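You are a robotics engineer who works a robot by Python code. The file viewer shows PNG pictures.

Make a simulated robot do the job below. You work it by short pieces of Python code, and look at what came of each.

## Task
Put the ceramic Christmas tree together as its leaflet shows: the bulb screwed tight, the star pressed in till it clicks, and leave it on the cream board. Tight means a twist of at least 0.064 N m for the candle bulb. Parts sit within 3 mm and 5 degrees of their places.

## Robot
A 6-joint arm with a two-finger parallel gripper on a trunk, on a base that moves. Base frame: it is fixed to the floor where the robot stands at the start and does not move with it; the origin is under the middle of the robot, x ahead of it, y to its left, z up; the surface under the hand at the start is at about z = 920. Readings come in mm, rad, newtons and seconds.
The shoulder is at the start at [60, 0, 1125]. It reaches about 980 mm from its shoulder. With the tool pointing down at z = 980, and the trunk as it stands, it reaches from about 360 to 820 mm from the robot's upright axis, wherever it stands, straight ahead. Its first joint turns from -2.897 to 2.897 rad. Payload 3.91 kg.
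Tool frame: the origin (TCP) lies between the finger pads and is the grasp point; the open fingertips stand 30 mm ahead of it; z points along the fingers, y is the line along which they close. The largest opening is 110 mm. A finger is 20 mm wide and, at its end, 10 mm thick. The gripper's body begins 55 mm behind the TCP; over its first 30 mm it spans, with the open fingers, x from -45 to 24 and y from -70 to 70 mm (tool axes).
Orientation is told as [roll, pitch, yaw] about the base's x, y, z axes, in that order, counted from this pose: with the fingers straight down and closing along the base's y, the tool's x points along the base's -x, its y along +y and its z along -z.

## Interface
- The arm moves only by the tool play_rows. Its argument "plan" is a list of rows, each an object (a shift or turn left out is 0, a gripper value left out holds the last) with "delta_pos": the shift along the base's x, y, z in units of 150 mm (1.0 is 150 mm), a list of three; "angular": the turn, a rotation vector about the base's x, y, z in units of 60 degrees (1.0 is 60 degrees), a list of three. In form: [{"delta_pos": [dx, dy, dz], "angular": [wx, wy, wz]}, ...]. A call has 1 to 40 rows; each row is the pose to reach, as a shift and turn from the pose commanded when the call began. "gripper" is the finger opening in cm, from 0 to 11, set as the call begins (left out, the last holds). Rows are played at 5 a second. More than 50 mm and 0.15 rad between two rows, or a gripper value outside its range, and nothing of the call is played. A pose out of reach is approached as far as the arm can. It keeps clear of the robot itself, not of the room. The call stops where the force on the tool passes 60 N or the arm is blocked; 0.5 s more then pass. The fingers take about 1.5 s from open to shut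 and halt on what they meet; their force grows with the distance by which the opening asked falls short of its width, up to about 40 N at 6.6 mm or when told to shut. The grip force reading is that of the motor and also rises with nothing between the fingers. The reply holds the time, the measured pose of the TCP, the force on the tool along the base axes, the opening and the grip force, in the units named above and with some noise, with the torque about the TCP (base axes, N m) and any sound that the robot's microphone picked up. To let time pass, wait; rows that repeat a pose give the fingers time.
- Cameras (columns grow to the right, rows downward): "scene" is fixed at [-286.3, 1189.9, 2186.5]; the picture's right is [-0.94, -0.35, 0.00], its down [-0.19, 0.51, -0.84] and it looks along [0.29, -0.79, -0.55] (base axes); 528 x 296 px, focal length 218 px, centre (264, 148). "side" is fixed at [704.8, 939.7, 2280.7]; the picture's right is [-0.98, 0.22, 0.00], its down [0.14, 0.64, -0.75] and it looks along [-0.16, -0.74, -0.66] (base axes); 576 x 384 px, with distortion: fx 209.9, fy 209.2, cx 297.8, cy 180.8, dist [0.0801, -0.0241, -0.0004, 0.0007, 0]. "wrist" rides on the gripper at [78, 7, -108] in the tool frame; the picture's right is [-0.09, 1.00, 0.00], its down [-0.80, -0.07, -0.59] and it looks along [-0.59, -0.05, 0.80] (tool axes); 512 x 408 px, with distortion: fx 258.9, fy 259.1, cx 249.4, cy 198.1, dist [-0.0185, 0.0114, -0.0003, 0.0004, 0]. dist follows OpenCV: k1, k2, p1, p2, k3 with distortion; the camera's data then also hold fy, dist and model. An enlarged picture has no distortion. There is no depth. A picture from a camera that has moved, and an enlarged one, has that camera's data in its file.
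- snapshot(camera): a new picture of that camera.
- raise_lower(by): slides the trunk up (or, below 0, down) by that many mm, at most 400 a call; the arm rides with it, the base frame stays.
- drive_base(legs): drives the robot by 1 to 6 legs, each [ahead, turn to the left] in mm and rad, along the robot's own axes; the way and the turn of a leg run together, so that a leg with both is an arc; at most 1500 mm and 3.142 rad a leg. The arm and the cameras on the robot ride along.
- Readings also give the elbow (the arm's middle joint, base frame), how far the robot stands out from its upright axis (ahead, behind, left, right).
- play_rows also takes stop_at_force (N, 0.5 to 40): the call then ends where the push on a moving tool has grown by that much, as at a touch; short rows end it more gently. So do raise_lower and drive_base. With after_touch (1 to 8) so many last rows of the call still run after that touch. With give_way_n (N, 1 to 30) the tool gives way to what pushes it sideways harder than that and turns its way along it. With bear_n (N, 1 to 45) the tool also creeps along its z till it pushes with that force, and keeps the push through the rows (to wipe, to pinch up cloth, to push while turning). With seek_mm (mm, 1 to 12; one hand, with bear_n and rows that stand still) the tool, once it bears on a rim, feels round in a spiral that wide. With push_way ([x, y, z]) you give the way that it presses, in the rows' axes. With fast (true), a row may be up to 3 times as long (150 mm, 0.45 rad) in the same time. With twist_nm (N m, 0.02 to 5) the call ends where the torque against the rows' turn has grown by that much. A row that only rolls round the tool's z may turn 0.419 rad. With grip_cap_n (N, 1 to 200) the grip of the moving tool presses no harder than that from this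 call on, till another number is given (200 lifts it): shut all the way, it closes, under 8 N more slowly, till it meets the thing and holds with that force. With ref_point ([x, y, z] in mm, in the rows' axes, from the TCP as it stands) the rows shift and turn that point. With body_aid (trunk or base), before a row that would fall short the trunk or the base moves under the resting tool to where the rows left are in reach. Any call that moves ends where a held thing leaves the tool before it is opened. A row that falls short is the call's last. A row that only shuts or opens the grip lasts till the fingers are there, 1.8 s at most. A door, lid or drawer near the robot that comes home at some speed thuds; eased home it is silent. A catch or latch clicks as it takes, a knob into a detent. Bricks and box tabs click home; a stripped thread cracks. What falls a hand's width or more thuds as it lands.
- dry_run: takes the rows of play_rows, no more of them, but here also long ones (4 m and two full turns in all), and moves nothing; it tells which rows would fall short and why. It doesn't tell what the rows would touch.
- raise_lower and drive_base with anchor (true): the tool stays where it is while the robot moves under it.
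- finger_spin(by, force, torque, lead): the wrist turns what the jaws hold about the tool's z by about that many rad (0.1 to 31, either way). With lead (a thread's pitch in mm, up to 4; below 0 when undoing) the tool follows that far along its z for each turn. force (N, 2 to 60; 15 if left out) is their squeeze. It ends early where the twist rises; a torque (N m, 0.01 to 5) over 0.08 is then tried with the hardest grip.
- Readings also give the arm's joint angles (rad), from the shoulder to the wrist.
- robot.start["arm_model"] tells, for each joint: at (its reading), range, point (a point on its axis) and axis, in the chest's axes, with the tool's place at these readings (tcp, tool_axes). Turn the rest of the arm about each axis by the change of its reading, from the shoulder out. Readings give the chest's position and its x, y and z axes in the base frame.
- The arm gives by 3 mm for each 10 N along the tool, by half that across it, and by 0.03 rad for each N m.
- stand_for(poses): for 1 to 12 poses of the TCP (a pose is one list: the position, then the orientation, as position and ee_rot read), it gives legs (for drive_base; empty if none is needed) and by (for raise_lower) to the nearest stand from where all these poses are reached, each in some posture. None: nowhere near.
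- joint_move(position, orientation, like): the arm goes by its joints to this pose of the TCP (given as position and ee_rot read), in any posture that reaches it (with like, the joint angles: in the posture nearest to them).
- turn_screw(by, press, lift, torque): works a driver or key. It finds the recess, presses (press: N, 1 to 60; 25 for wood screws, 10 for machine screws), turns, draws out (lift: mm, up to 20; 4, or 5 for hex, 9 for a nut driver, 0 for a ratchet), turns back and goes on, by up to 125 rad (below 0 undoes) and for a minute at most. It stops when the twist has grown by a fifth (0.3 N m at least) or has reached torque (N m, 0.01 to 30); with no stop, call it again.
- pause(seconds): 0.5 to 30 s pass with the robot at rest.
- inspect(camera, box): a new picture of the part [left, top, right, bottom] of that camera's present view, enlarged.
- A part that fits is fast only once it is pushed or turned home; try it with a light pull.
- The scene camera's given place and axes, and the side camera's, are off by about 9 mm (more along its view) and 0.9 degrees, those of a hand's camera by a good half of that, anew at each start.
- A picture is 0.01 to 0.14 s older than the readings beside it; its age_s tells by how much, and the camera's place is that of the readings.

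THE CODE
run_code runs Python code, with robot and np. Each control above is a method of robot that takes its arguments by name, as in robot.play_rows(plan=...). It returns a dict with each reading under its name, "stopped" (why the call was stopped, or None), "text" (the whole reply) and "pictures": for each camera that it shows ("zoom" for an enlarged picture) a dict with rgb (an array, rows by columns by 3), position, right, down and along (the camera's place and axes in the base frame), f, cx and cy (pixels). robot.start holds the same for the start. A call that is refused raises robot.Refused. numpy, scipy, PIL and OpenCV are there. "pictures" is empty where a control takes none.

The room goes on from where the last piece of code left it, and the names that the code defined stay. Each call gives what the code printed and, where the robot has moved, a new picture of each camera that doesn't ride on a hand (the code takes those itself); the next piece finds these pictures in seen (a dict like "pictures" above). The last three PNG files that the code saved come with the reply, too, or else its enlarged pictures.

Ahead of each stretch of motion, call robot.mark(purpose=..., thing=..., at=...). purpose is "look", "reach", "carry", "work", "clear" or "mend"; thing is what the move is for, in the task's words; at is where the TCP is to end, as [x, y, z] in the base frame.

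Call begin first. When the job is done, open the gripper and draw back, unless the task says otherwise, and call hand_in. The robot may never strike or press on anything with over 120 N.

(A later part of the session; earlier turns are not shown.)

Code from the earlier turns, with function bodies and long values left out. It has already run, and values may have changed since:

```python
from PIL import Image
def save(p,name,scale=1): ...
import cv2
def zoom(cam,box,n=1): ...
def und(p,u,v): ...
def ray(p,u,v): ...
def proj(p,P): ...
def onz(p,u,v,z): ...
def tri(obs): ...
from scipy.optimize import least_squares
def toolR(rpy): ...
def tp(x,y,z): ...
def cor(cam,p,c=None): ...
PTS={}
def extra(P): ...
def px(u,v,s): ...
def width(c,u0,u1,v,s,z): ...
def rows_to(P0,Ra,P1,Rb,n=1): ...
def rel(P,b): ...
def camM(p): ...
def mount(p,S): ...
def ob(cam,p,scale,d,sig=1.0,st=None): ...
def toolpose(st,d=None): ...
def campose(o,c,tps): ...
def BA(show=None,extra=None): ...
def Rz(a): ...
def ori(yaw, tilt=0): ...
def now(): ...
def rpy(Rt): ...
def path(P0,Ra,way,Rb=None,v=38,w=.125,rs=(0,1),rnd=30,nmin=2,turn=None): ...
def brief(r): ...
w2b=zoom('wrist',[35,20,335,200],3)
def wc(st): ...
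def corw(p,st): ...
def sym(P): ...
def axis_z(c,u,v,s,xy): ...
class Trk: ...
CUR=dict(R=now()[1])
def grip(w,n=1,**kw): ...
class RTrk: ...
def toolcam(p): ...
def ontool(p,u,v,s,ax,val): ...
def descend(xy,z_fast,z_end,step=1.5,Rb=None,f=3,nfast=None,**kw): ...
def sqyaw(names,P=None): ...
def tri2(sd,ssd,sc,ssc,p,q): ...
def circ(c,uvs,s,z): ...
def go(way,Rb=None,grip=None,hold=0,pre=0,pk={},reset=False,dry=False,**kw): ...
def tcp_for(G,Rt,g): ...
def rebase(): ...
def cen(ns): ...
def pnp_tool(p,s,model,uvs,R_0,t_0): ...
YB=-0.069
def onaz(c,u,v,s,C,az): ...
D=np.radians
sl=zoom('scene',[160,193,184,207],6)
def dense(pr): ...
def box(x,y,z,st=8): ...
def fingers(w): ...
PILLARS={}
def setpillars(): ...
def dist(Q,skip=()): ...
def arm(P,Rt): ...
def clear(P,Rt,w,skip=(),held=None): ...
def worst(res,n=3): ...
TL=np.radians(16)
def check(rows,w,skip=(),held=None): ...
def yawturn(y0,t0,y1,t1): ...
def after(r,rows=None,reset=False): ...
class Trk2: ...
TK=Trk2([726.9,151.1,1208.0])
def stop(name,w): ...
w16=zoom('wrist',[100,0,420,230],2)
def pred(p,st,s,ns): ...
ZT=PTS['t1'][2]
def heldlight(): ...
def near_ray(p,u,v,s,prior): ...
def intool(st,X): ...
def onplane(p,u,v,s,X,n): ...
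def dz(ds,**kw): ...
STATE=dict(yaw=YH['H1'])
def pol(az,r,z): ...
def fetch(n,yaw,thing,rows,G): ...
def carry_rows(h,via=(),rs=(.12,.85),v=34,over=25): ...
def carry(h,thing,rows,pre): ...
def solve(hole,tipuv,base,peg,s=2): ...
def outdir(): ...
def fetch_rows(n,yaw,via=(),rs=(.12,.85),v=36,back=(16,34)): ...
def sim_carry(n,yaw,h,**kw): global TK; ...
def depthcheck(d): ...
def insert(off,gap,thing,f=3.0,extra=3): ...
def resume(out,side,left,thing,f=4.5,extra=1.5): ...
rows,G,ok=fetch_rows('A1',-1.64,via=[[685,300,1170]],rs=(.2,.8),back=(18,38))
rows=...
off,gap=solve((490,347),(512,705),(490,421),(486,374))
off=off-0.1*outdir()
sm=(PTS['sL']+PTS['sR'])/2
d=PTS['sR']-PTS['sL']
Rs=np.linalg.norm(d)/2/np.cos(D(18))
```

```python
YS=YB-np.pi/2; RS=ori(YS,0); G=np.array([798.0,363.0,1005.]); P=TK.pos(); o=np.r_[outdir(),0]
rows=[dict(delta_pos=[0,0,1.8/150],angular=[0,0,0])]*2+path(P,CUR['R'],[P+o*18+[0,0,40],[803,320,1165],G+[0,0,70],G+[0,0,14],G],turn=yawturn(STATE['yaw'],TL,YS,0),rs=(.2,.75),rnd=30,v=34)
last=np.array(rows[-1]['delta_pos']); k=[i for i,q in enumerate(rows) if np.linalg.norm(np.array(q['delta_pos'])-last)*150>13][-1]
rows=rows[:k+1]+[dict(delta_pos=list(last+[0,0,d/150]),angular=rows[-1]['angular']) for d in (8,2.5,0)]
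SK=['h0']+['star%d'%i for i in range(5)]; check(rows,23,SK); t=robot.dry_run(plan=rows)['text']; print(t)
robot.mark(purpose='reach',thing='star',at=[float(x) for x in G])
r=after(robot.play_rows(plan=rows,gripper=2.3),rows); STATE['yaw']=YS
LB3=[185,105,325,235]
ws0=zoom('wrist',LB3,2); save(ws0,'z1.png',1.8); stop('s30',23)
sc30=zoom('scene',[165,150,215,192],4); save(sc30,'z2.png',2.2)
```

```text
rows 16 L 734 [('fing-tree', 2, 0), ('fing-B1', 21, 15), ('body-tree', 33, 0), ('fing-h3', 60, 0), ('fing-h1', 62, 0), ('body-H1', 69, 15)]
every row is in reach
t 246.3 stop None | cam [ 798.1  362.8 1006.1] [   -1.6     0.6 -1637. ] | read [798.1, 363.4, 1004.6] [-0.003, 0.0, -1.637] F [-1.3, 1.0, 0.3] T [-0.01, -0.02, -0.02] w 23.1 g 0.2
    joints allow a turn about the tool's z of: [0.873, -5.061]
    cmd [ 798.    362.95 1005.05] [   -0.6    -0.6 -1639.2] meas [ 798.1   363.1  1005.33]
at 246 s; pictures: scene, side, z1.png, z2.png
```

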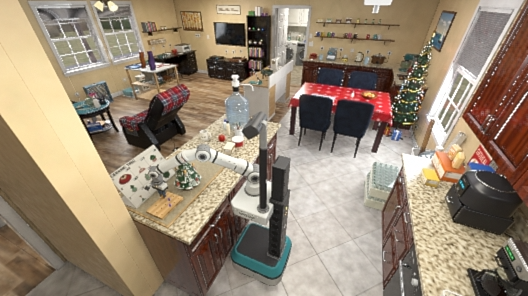

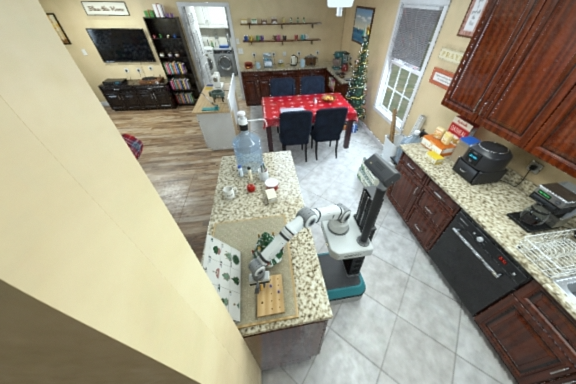

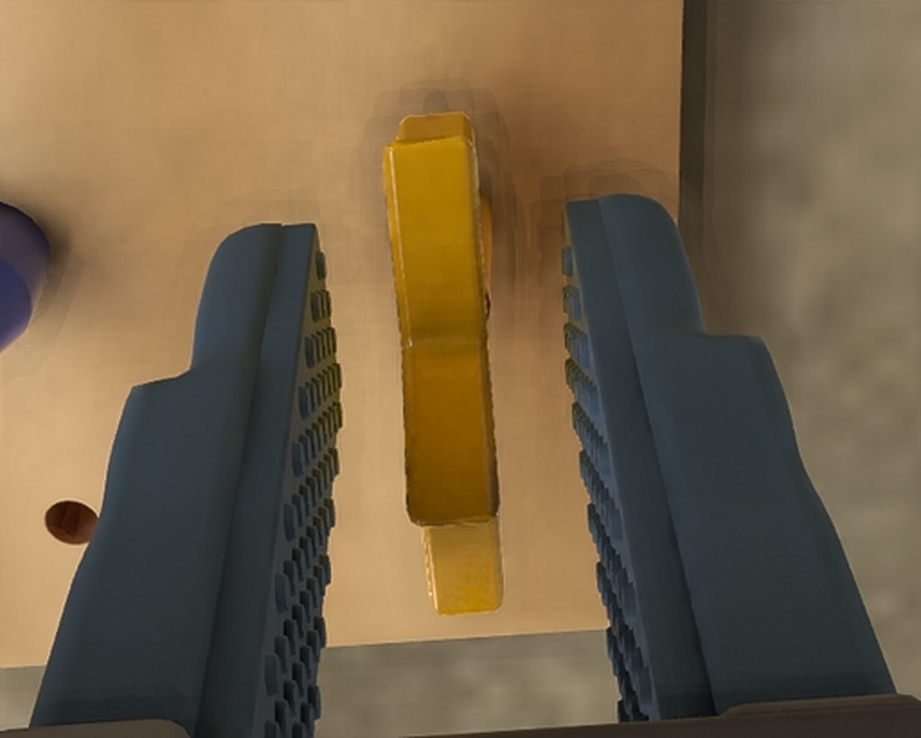

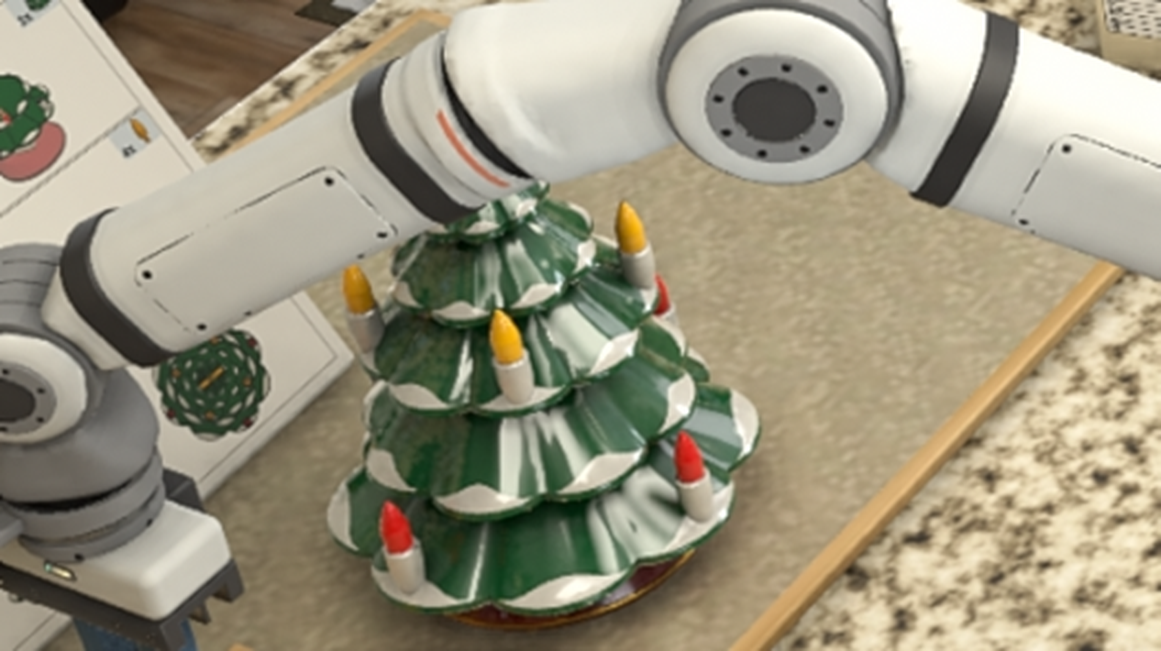

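```python
r=grip(0,grip_cap_n=200)
ws1=zoom('wrist',LB3,2); stop('s31',r['width'])
for i in range(5): PILLARS.pop('star%d'%i,None)
TOP=np.array([733.6,151.6,1190.2]); P=TK.pos(); pre=TOP+[0,0,(P[2]-ZT)+24]
held=np.array([[0,0,z] for z in range(30,70,3)]+[[x,0,z] for x in(-25,25) for z in(12,42)],float)
rows=path(P,CUR['R'],[P+[0,0,90],[770,270,pre[2]+10],[pre[0]+4,pre[1]+15,pre[2]+14],pre],RS,v=32,rnd=40); rows+=[rows[-1]]
m=check(rows,8,[],held); t=robot.dry_run(plan=rows)['text']; print(t)
if 6<r['width']<9.5 and m>5:
    robot.mark(purpose='carry',thing='star',at=[float(x) for x in pre])
    r=after(robot.play_rows(plan=rows),rows); stop('s32',r['width'])
    ws2=zoom('wrist',[170,70,340,235],2); save(ws2,'z1.png',2)
    sc32=zoom('scene',[166,140,202,170],8); save(sc32,'z2.png',2.5)
    sd32=zoom('side',[248,208,288,248],8); save(sd32,'z3.png',2)
```

```text
t 247.0 stop None | cam [ 798.2  362.9 1006.1] [   -2.1     0.5 -1637. ] | read [798.2, 363.4, 1004.5] [-0.003, 0.0, -1.637] F [-0.4, -0.2, 0.6] T [-0.01, -0.01, 0.0] w 7.5 g 39.8
    mean force: [-0.11, 0.21, 0.48]
    joints allow a turn about the tool's z of: [0.873, -5.061]
    cmd [ 798.06  362.99 1005.08] [   -1.1    -0.3 -1638.9] meas [ 798.22  363.14 1005.29]
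rows 16 L 710 [('held-tree', 7, 14), ('fing-B1', 29, 0), ('held-B1', 46, 2), ('fing-tree', 46, 14), ('body-H1', 70, 0), ('fing-B2', 78, 0)]
every row is in reach
t 250.5 stop None | cam [ 731.9  150.7 1267.5] [    0.2     0.9 -1634.9] | read [731.7, 150.8, 1268.6] [-0.001, 0.002, -1.637] F [-1.5, 0.2, 0.0] T [-0.01, -0.02, -0.03] w 7.4 g 40.0
    joints allow a turn about the tool's z of: [1.047, -4.712]
    cmd [ 733.3   151.46 1267.16] [   -0.4     0.5 -1639.4] meas [ 731.78  150.75 1268.06]
at 251 s; pictures: scene, side, z1.png, z2.png, z3.png
```

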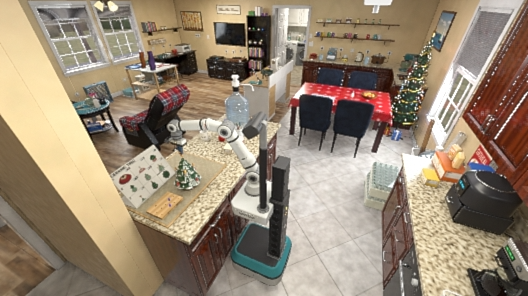

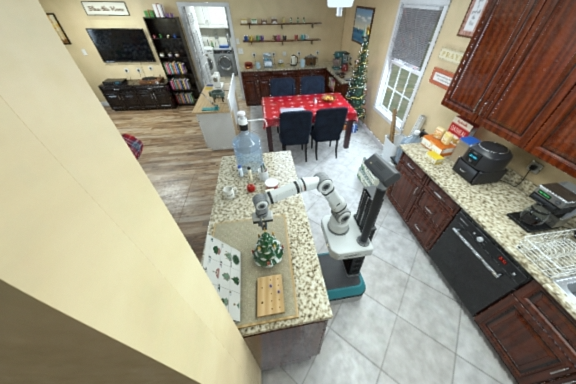

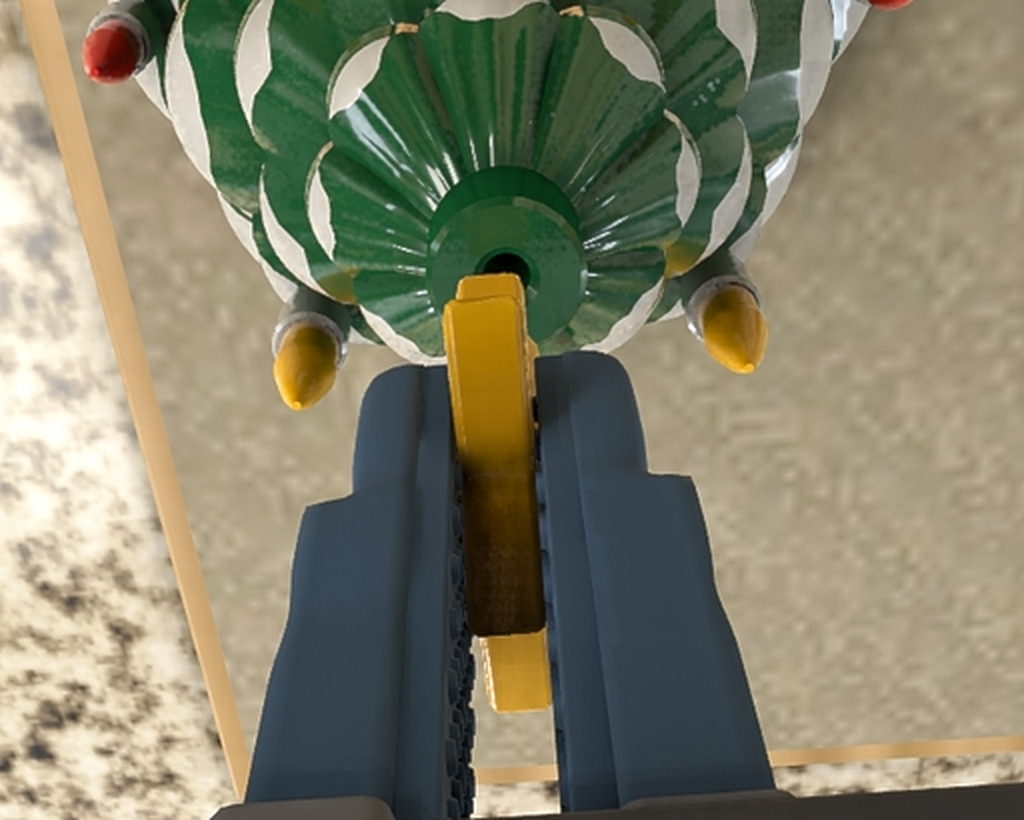

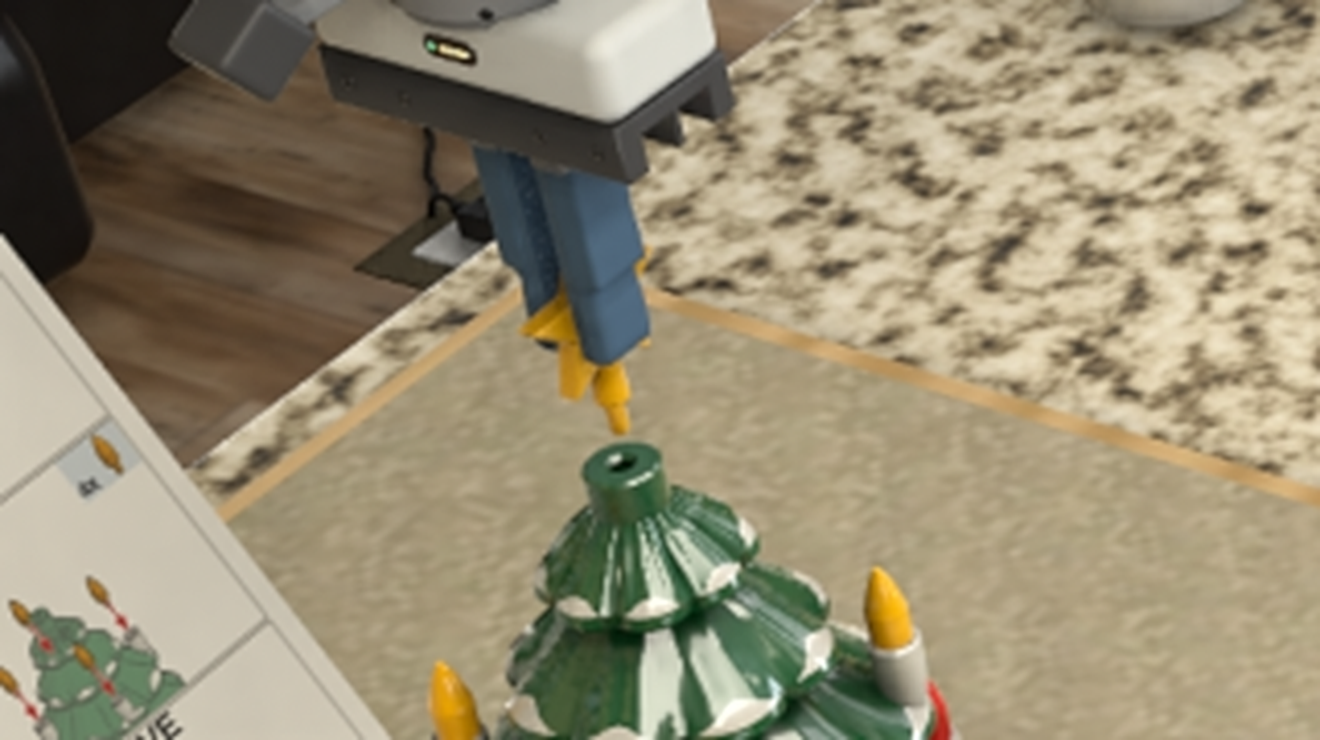

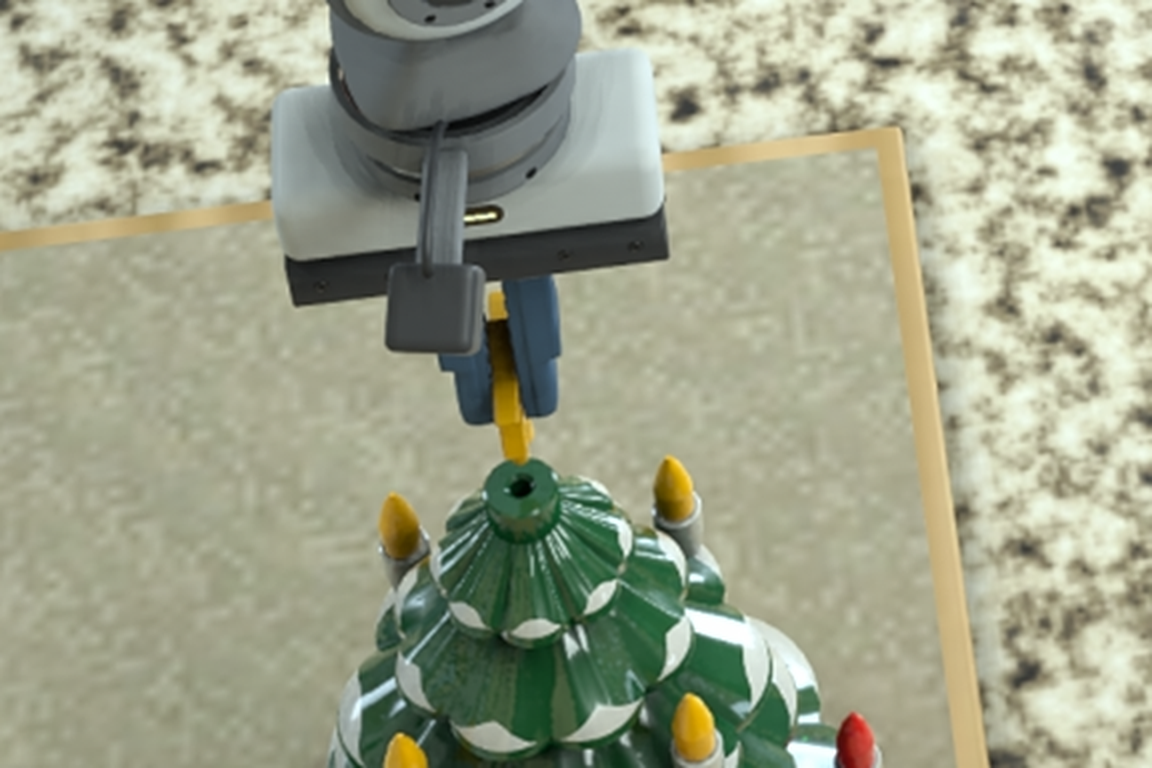

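```python
sc33=zoom('scene',[173,149,190,162],16); print(sc33['f'],sc32['f'])
im=Image.fromarray(sc33['rgb']); save(sc33,'z1.png',2.5)
```

```text
3483.9 2148.4
at 251 s; pictures: z1.png
```

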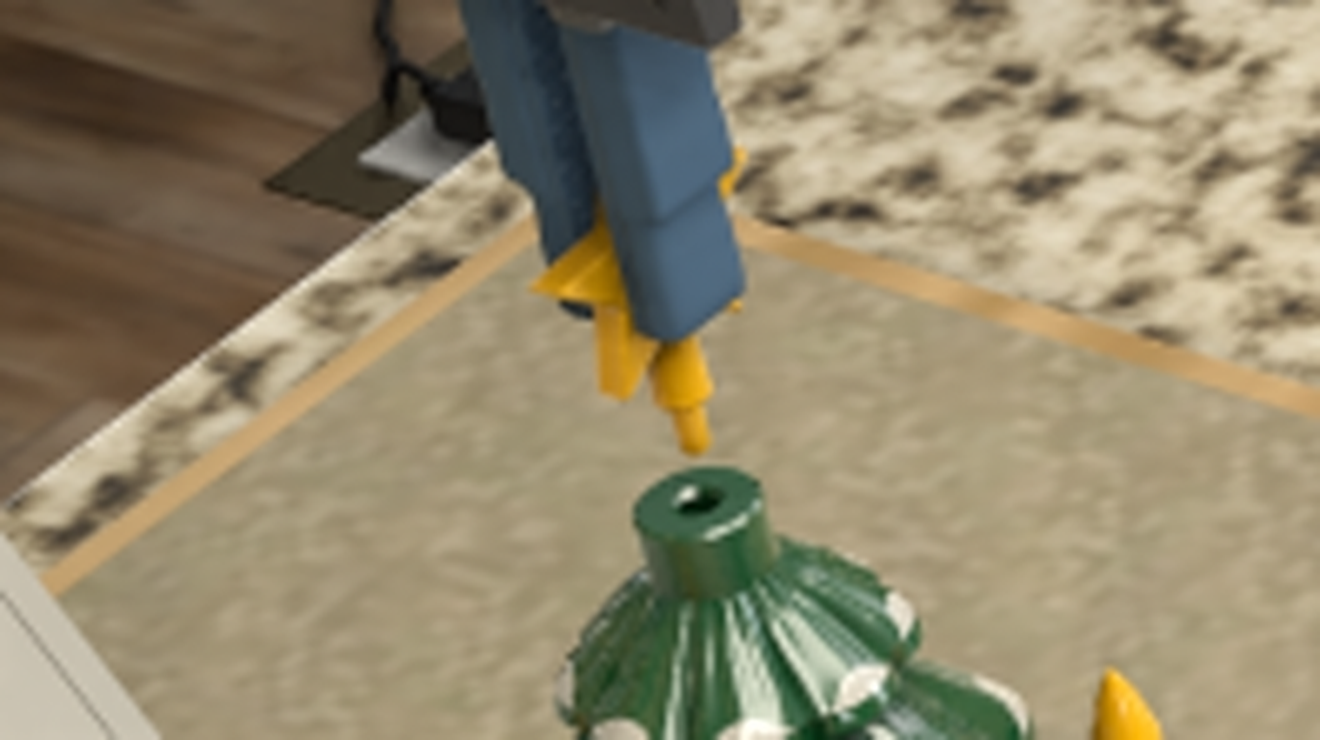

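```python
cs=cor('scene',sc33); cw=corw(ws2,'s32'); P,Rt=toolpose('s32')
Tp,e=tri([(cs,*px(699,504,2.5)),(cor('side',sd32),*px(522,489,2)),(cw,*px(507,276,2))]); print('top',Tp,e,'in tool',Rt.T@(Tp-P))
def inplane(c,u,v,s,y=0):
    o,d=ray(c,*px(u,v,s)); n=Rt[:,1]; X=P+y*n; return o+d*(((X-o)@n)/(d@n))
# shift the scene rays so that the hole's ray passes through the hole
o,d=ray(cs,*px(699,504,2.5)); sh=Tp-(o+d*((Tp-o)@d)); cs2=dict(cs); cs2['position']=cs['position']+sh; print('shift',sh)
pe=inplane(cs2,696,445,2.5); ft=inplane(cs2,683,391,2.5); print('peg end',Rt.T@(pe-P),'foot',Rt.T@(ft-P),'arm tip',Rt.T@(inplane(cs2,547,292,2.5)-P))
# star in the wrist picture
ct=toolcam(ws2); uv=np.array([px(*q,2) for q in((483,299),(489,276),(508,634),(520,711))])
def starpts(x):
    return np.array([[x[0]+x[4]*np.sin(D(a)+x[3]),x[1]+x[5]*np.sin(D(a))*x[4],x[2]-x[4]*np.cos(D(a)+x[3])] for a in(72,144,0,-72)])
for zc in (19,20,21):
    S=least_squares(lambda x:np.r_[(proj(ct,starpts(x))-uv).ravel(),(x[2]-zc)/.2,(x[4]-26.8)/.5],[0,0,20,0,26.6,0]); x=S.x
    print(x[:3],'lean',np.degrees(x[3]).round(2),'R',x[4].round(2),'yaw',np.degrees(x[5]).round(2),'res',np.abs(S.fun).max().round(2),'peg x',(x[0]-45*np.sin(x[3])).round(2))
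```

```text
top [ 733.79  151.71 1189.9 ] [0.6, 0.4, 0.4] in tool [ 0.69  1.38 77.8 ]
shift [ 0.17  0.44 -0.29]
peg end [-0.9   0.   64.56] foot [-1.11  0.   52.08] arm tip [23.42  0.   13.21]
[-0.43  0.02 19.  ] lean -0.38 R 26.88 yaw 0.17 res 0.3 peg x -0.12
[-1.   -0.01 19.99] lean -0.39 R 27.08 yaw 0.17 res 0.57 peg x -0.7
[-1.58 -0.04 20.98] lean -0.39 R 27.28 yaw 0.17 res 0.97 peg x -1.27
at 251 s; pictures: none, as the robot has not moved
```

```python
off=(Rt@np.array([1.35,1.38,0]))[:2]+0.3*(CUR['m']-TK.pos())[:2]; P=TK.pos(); zS=CUR['m'][2]; print(off)
robot.mark(purpose='carry',thing='star',at=[float(P[0]+off[0]),float(P[1]+off[1]),float(zS-25)])
r=descend(P[:2]+off,P[2]-9,P[2]-27,1.2,None,f=6,nfast=4)
print('went',zS-CUR['m'][2],'of 25')
sc34=zoom('scene',[173,149,190,162],8); save(sc34,'z1.png',1.8)
```

```text
[1.01 1.04]
t 255.0 stop stopped in row 19: the force on the tool changed by as much as was asked; the commanded pose now lies on the row's line, as far along as the tool got | cam [ 734.7  152.7 1244.9] [   -1.1    -2.8 -1634.8] | read [733.4, 153.5, 1244.4] [-0.003, -0.002, -1.637] F [0.1, 1.2, 1.0] T [-0.05, -0.01, 0.03] w 7.4 g 39.9
    joints allow a turn about the tool's z of: [1.047, -4.712]
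    heard: snap
    stopped in row 19: the force on the tool changed by as much as was asked; the commanded pose now lies on the row's line, as far along as the tool got
    cmd [ 734.29  152.62 1244.66] [   -1.1     0.7 -1638.7] meas [ 734.05  153.1  1244.66]
went 23.398285374432362 of 25
at 255 s; pictures: scene, side, z1.png
```

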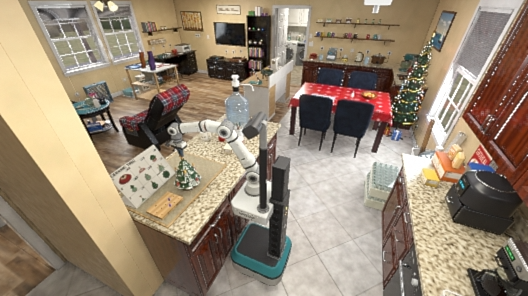

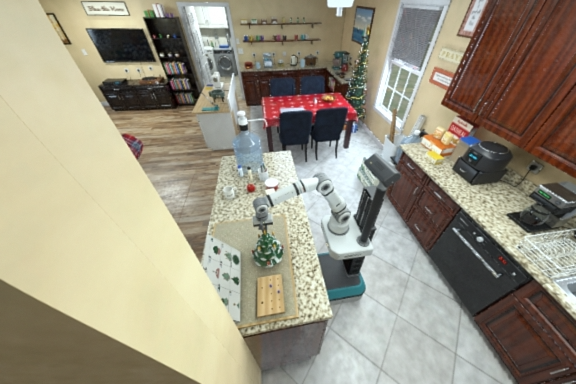

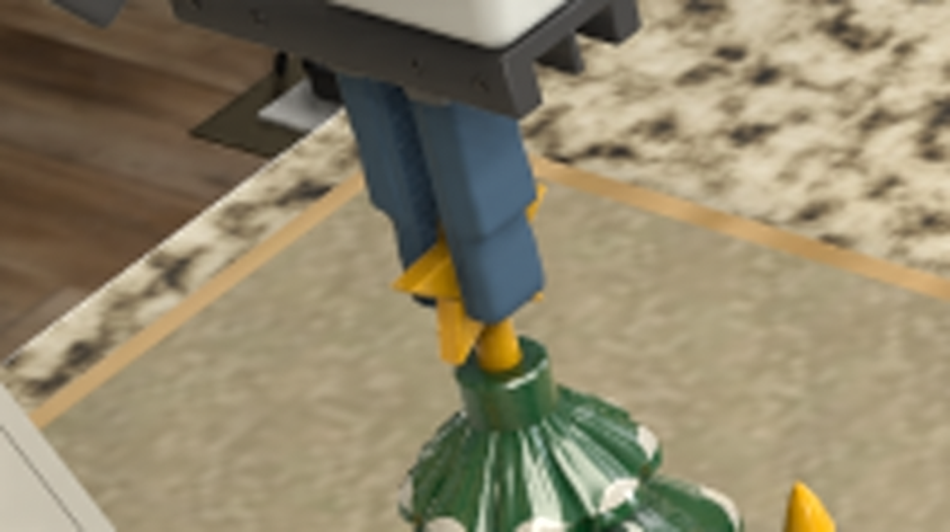

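```python
robot.mark(purpose='work',thing='star',at=[float(x) for x in TK.pos()])
r=dz([-1.4,-2.8,-4,-4,-4]); za_=CUR['m'][2]
wq0=zoom('wrist',[170,70,340,235],1)
r=dz([2,4,5.5,5.5,5.5,5.5]); print('rose',CUR['m'][2]-za_)
wq1=zoom('wrist',[170,70,340,235],1)
Image.fromarray(np.concatenate([wq0['rgb'],wq1['rgb']],1)).save('z1.png')
```

```text
t 256.0 stop None | cam [ 734.5  152.7 1244.9] [    0.7    -3.  -1634.6] | read [733.2, 153.5, 1244.4] [-0.001, -0.002, -1.637] F [0.5, 1.0, 9.5] T [-0.12, 0.11, 0.02] w 7.4 g 40.0
    mean force: [1.1, 0.53, 9.38]
    joints allow a turn about the tool's z of: [1.047, -4.712]
    cmd [ 734.24  152.57 1240.79] [   -0.9     0.  -1638.4] meas [ 733.85  153.08 1244.66]
t 257.3 stop None | cam [ 734.9  152.6 1245. ] [   -1.7    -2.  -1635.1] | read [733.6, 153.4, 1244.5] [-0.003, -0.002, -1.637] F [-0.9, 0.2, -1.6] T [-0.06, 0.05, 0.03] w 7.4 g 40.5
    mean force: [-0.19, -0.27, -2.0]
    joints allow a turn about the tool's z of: [1.047, -4.712]
    cmd [ 734.28  152.48 1246.04] [   -0.8    -0.5 -1638.2] meas [ 734.26  153.   1244.73]
rose 0.06917808137359316
at 257 s; pictures: scene, side, z1.png
```

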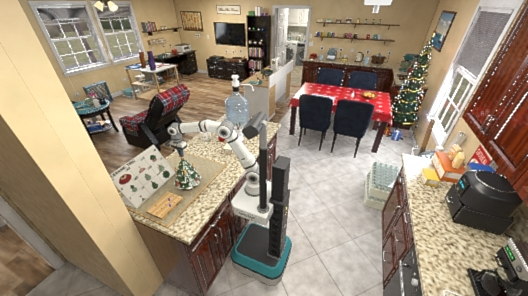

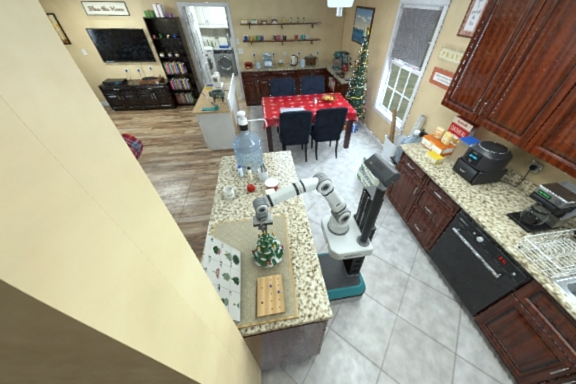

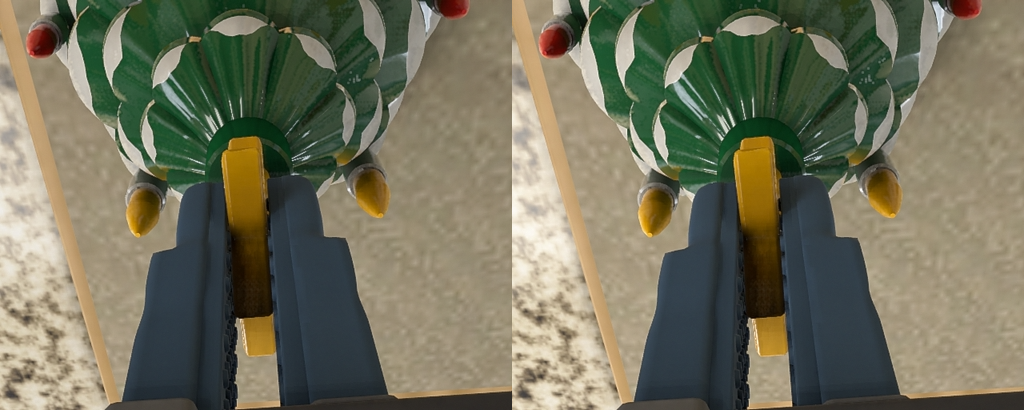

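```python
P=TK.pos(); end=[540,90,1330]
rows=[dict(delta_pos=[0,0,-1.0/150],angular=[0,0,0])]*3+path(P,CUR['R'],[P+[0,0,88],end],None,v=30,rnd=30)
print(robot.dry_run(plan=rows)['text'])
robot.mark(purpose='clear',thing='star',at=end)
r=after(robot.play_rows(plan=rows,gripper=8),rows)
f1=zoom('scene',[160,143,218,195],8); save(f1,'z1.png',2.6)
f2=zoom('side',[240,212,300,272],8); save(f2,'z2.png',2.4)
f3=zoom('side',[196,205,316,330],3); save(f3,'z3.png',2)
```

```text
every row is in reach
t 261.8 stop None | cam [ 540.1   90.1 1328.6] [    4.4    -1.2 -1637.3] | read [539.3, 90.5, 1329.2] [0.004, -0.001, -1.64] F [-0.6, -0.3, -0.4] T [0.01, -0.01, 0.01] w 80.1 g 0.0
    joints allow a turn about the tool's z of: [1.222, -4.712]
    cmd [ 539.84   90.16 1329.72] [   -0.2    -0.6 -1637.7] meas [ 539.71   90.28 1328.88]
at 262 s; pictures: scene, side, z1.png, z2.png, z3.png
```

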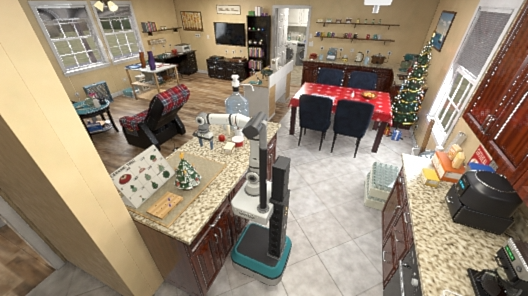

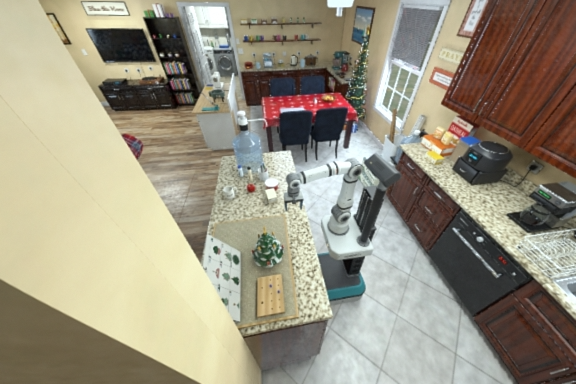

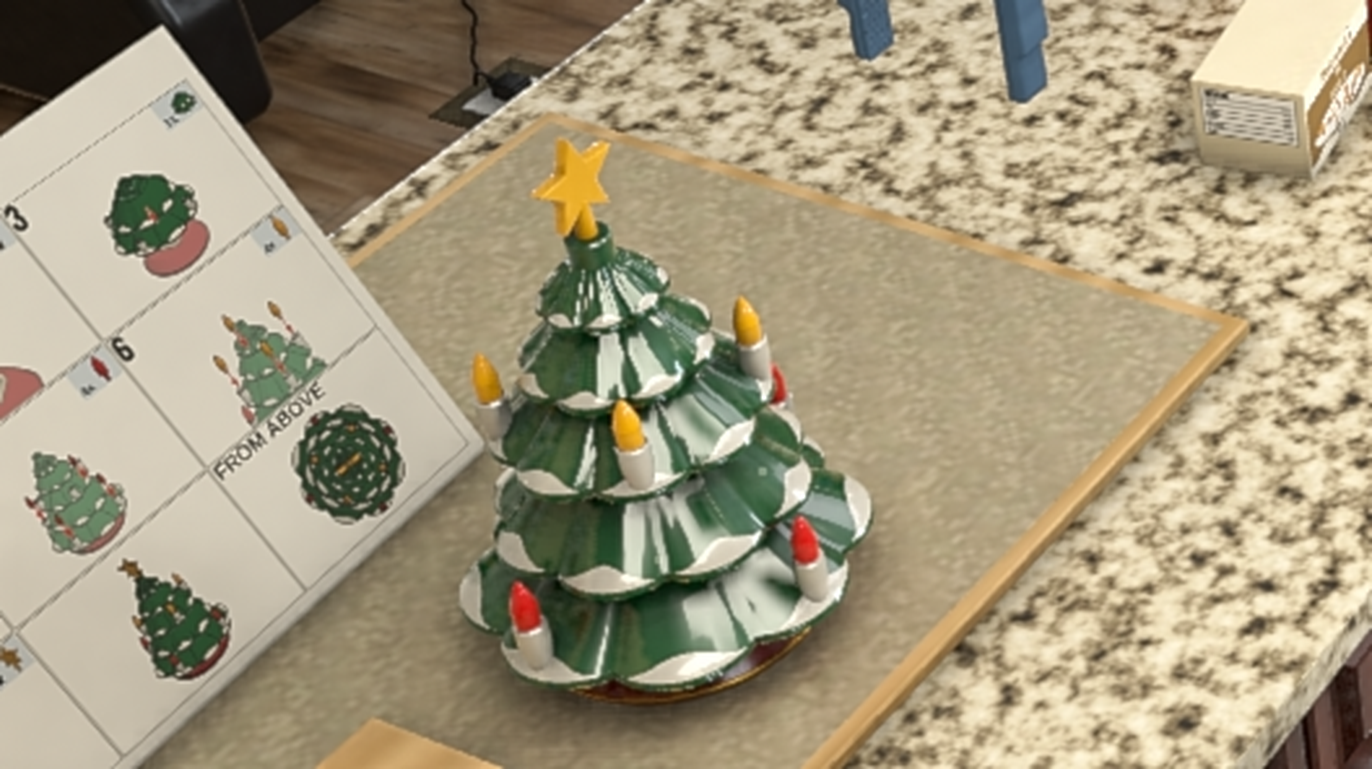

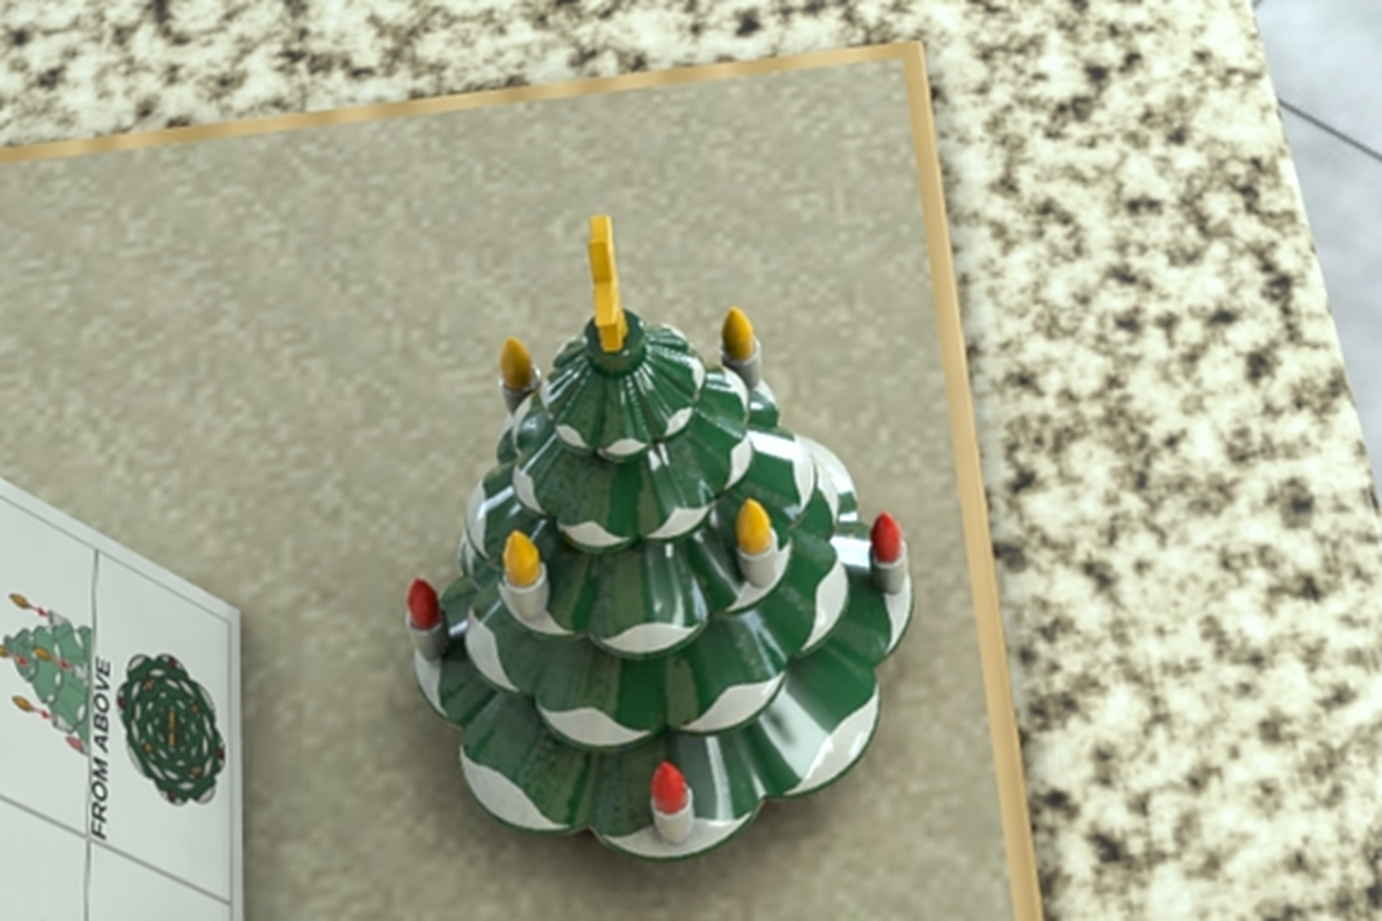

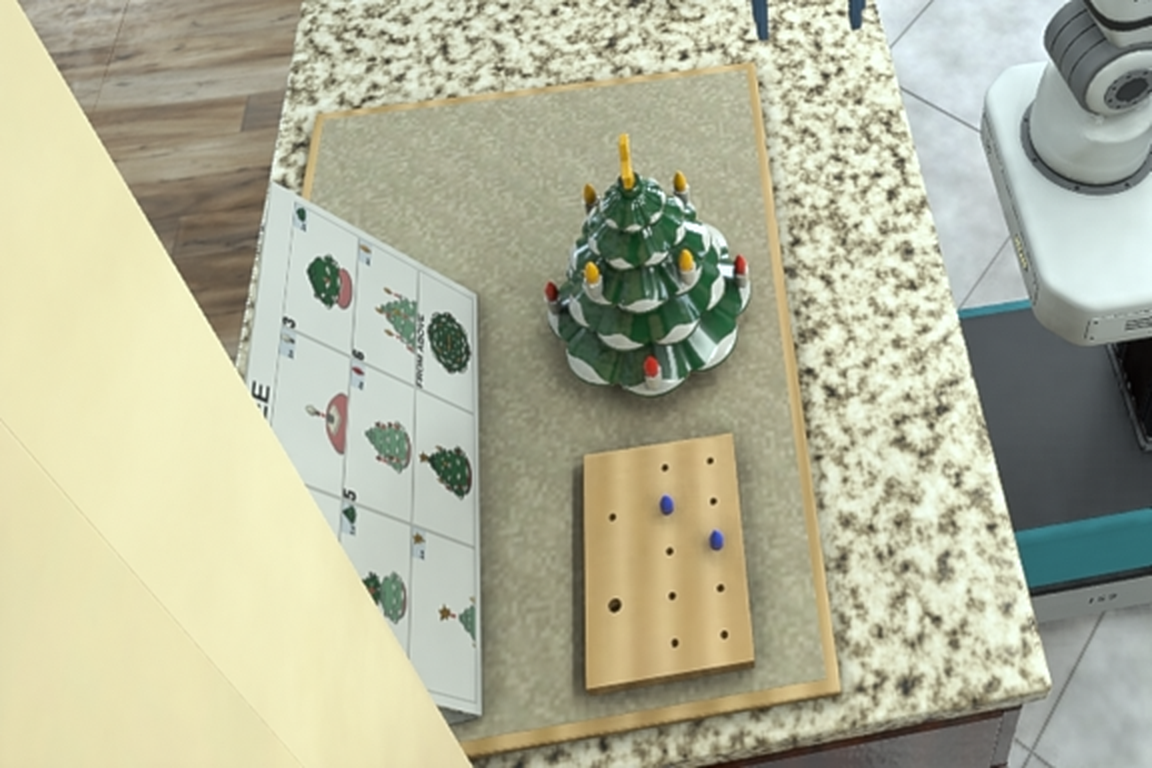

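```python
S_={'HA':(420,582),'HB':(666,766),'HC':(885,515),'g0':(516,534),'g1':(752,502),'g2':(734,310),'g3':(511,340)}
C_={'HB':(517,585),'HC':(801,519),'g0':(479,356),'g1':(621,403),'g2':(741,298),'HD':(774,365)}
for n in ['HA','HB','HC','HD','g0','g1','g2','g3']:
    E=PTS[n]+[0,0,29.2 if n[0]=='H' else 29.8]; o=[]
    for D_,cam,p,s in((S_,'side',f2,2.4),(C_,'scene',f1,2.6)):
        if n in D_:
            a,d=ray(cor(cam,p),*px(*D_[n],s)); o.append((cam,round(float(np.linalg.norm(np.cross(E-a,d))),1)))
    print(n,'tip off its place by mm:',o)
L=tri2(f2,2.4,f1,2.6,(601,217),(604,142)); T=tri2(f2,2.4,f1,2.6,(597,241),(562,139)); Rr=tri2(f2,2.4,f1,2.6,(607,324),(540,196)); print(L,T,Rr)
d=Rr[0]-L[0]; print('star yaw against the tree, deg',np.degrees(np.arctan2(d[1],d[0])-np.pi/2-YB))
```

```text
HA tip off its place by mm: [('side', 1.8)]
HB tip off its place by mm: [('side', 0.6), ('scene', 0.7)]
HC tip off its place by mm: [('side', 0.0), ('scene', 1.0)]
HD tip off its place by mm: [('scene', 4.1)]
g0 tip off its place by mm: [('side', 0.8), ('scene', 1.2)]
g1 tip off its place by mm: [('side', 1.1), ('scene', 1.6)]
g2 tip off its place by mm: [('side', 2.0), ('scene', 1.7)]
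g3 tip off its place by mm: [('side', 1.8)]
(array([ 732.47,  127.6 , 1233.12]), [0.1, 0.1]) (array([ 734.81,  152.33, 1250.81]), [0.2, 0.2]) (array([ 735.52,  175.93, 1230.78]), [0.8, 0.8])
star yaw against the tree, deg 0.3411880793001059
at 262 s; pictures: none, as the robot has not moved
```

```python
stop('s40',80); full=robot.snapshot(camera='wrist')['pictures']['wrist']
c=proj(corw(full,'s40'),PTS['HD']+[0,0,15]); print(c)
wz=zoom('wrist',[max(0,c[0]-42),max(0,c[1]-34),c[0]+42,max(68,c[1]+34)],4)
im=cv2.resize(wz['rgb'],None,fx=2,fy=2,interpolation=cv2.INTER_CUBIC)
for q in (PTS['HD']+[0,0,.6],PTS['HD']+[0,0,29.2]):
    u=(proj(corw(wz,'s40'),q)+.5)*2-.5; print(u); cv2.drawMarker(im,(int(u[0]),int(u[1])),(0,255,255),cv2.MARKER_CROSS,10,1)
Image.fromarray(im).save('z1.png')
```

```text
[378.2   72.77]
[466.27 384.71]
[560.73 434.32]
at 262 s; pictures: z1.png
```

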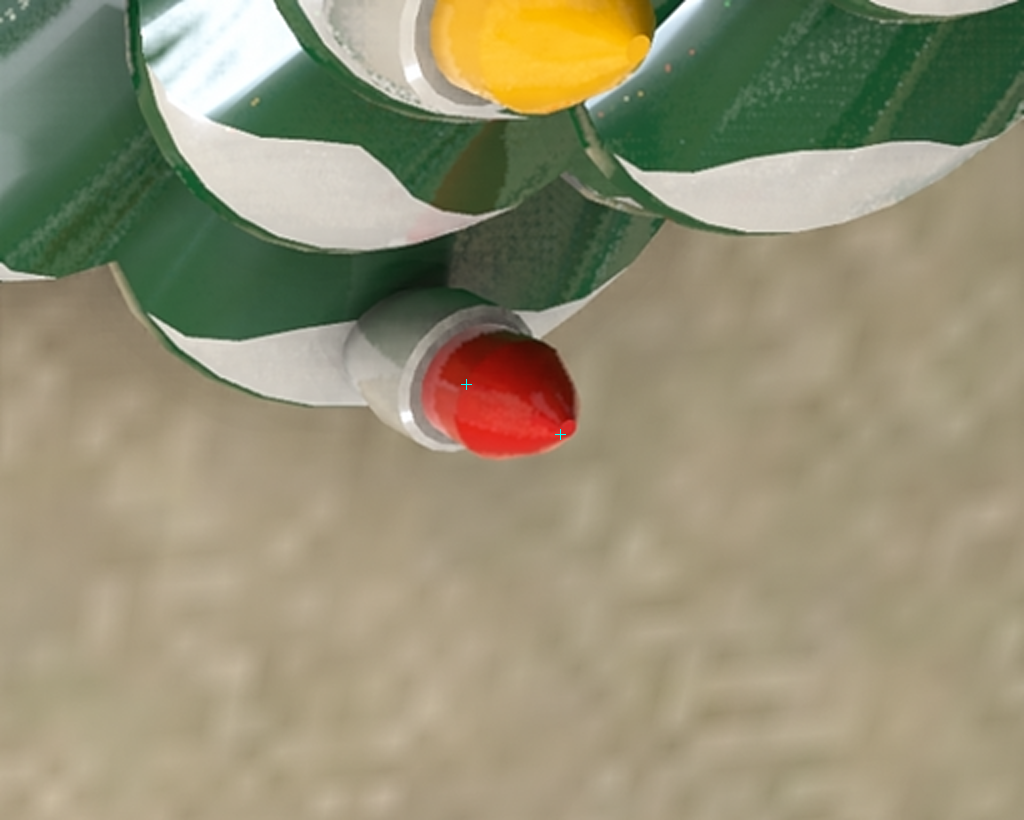

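Request:
hand_in()

```text
Handed in.
```

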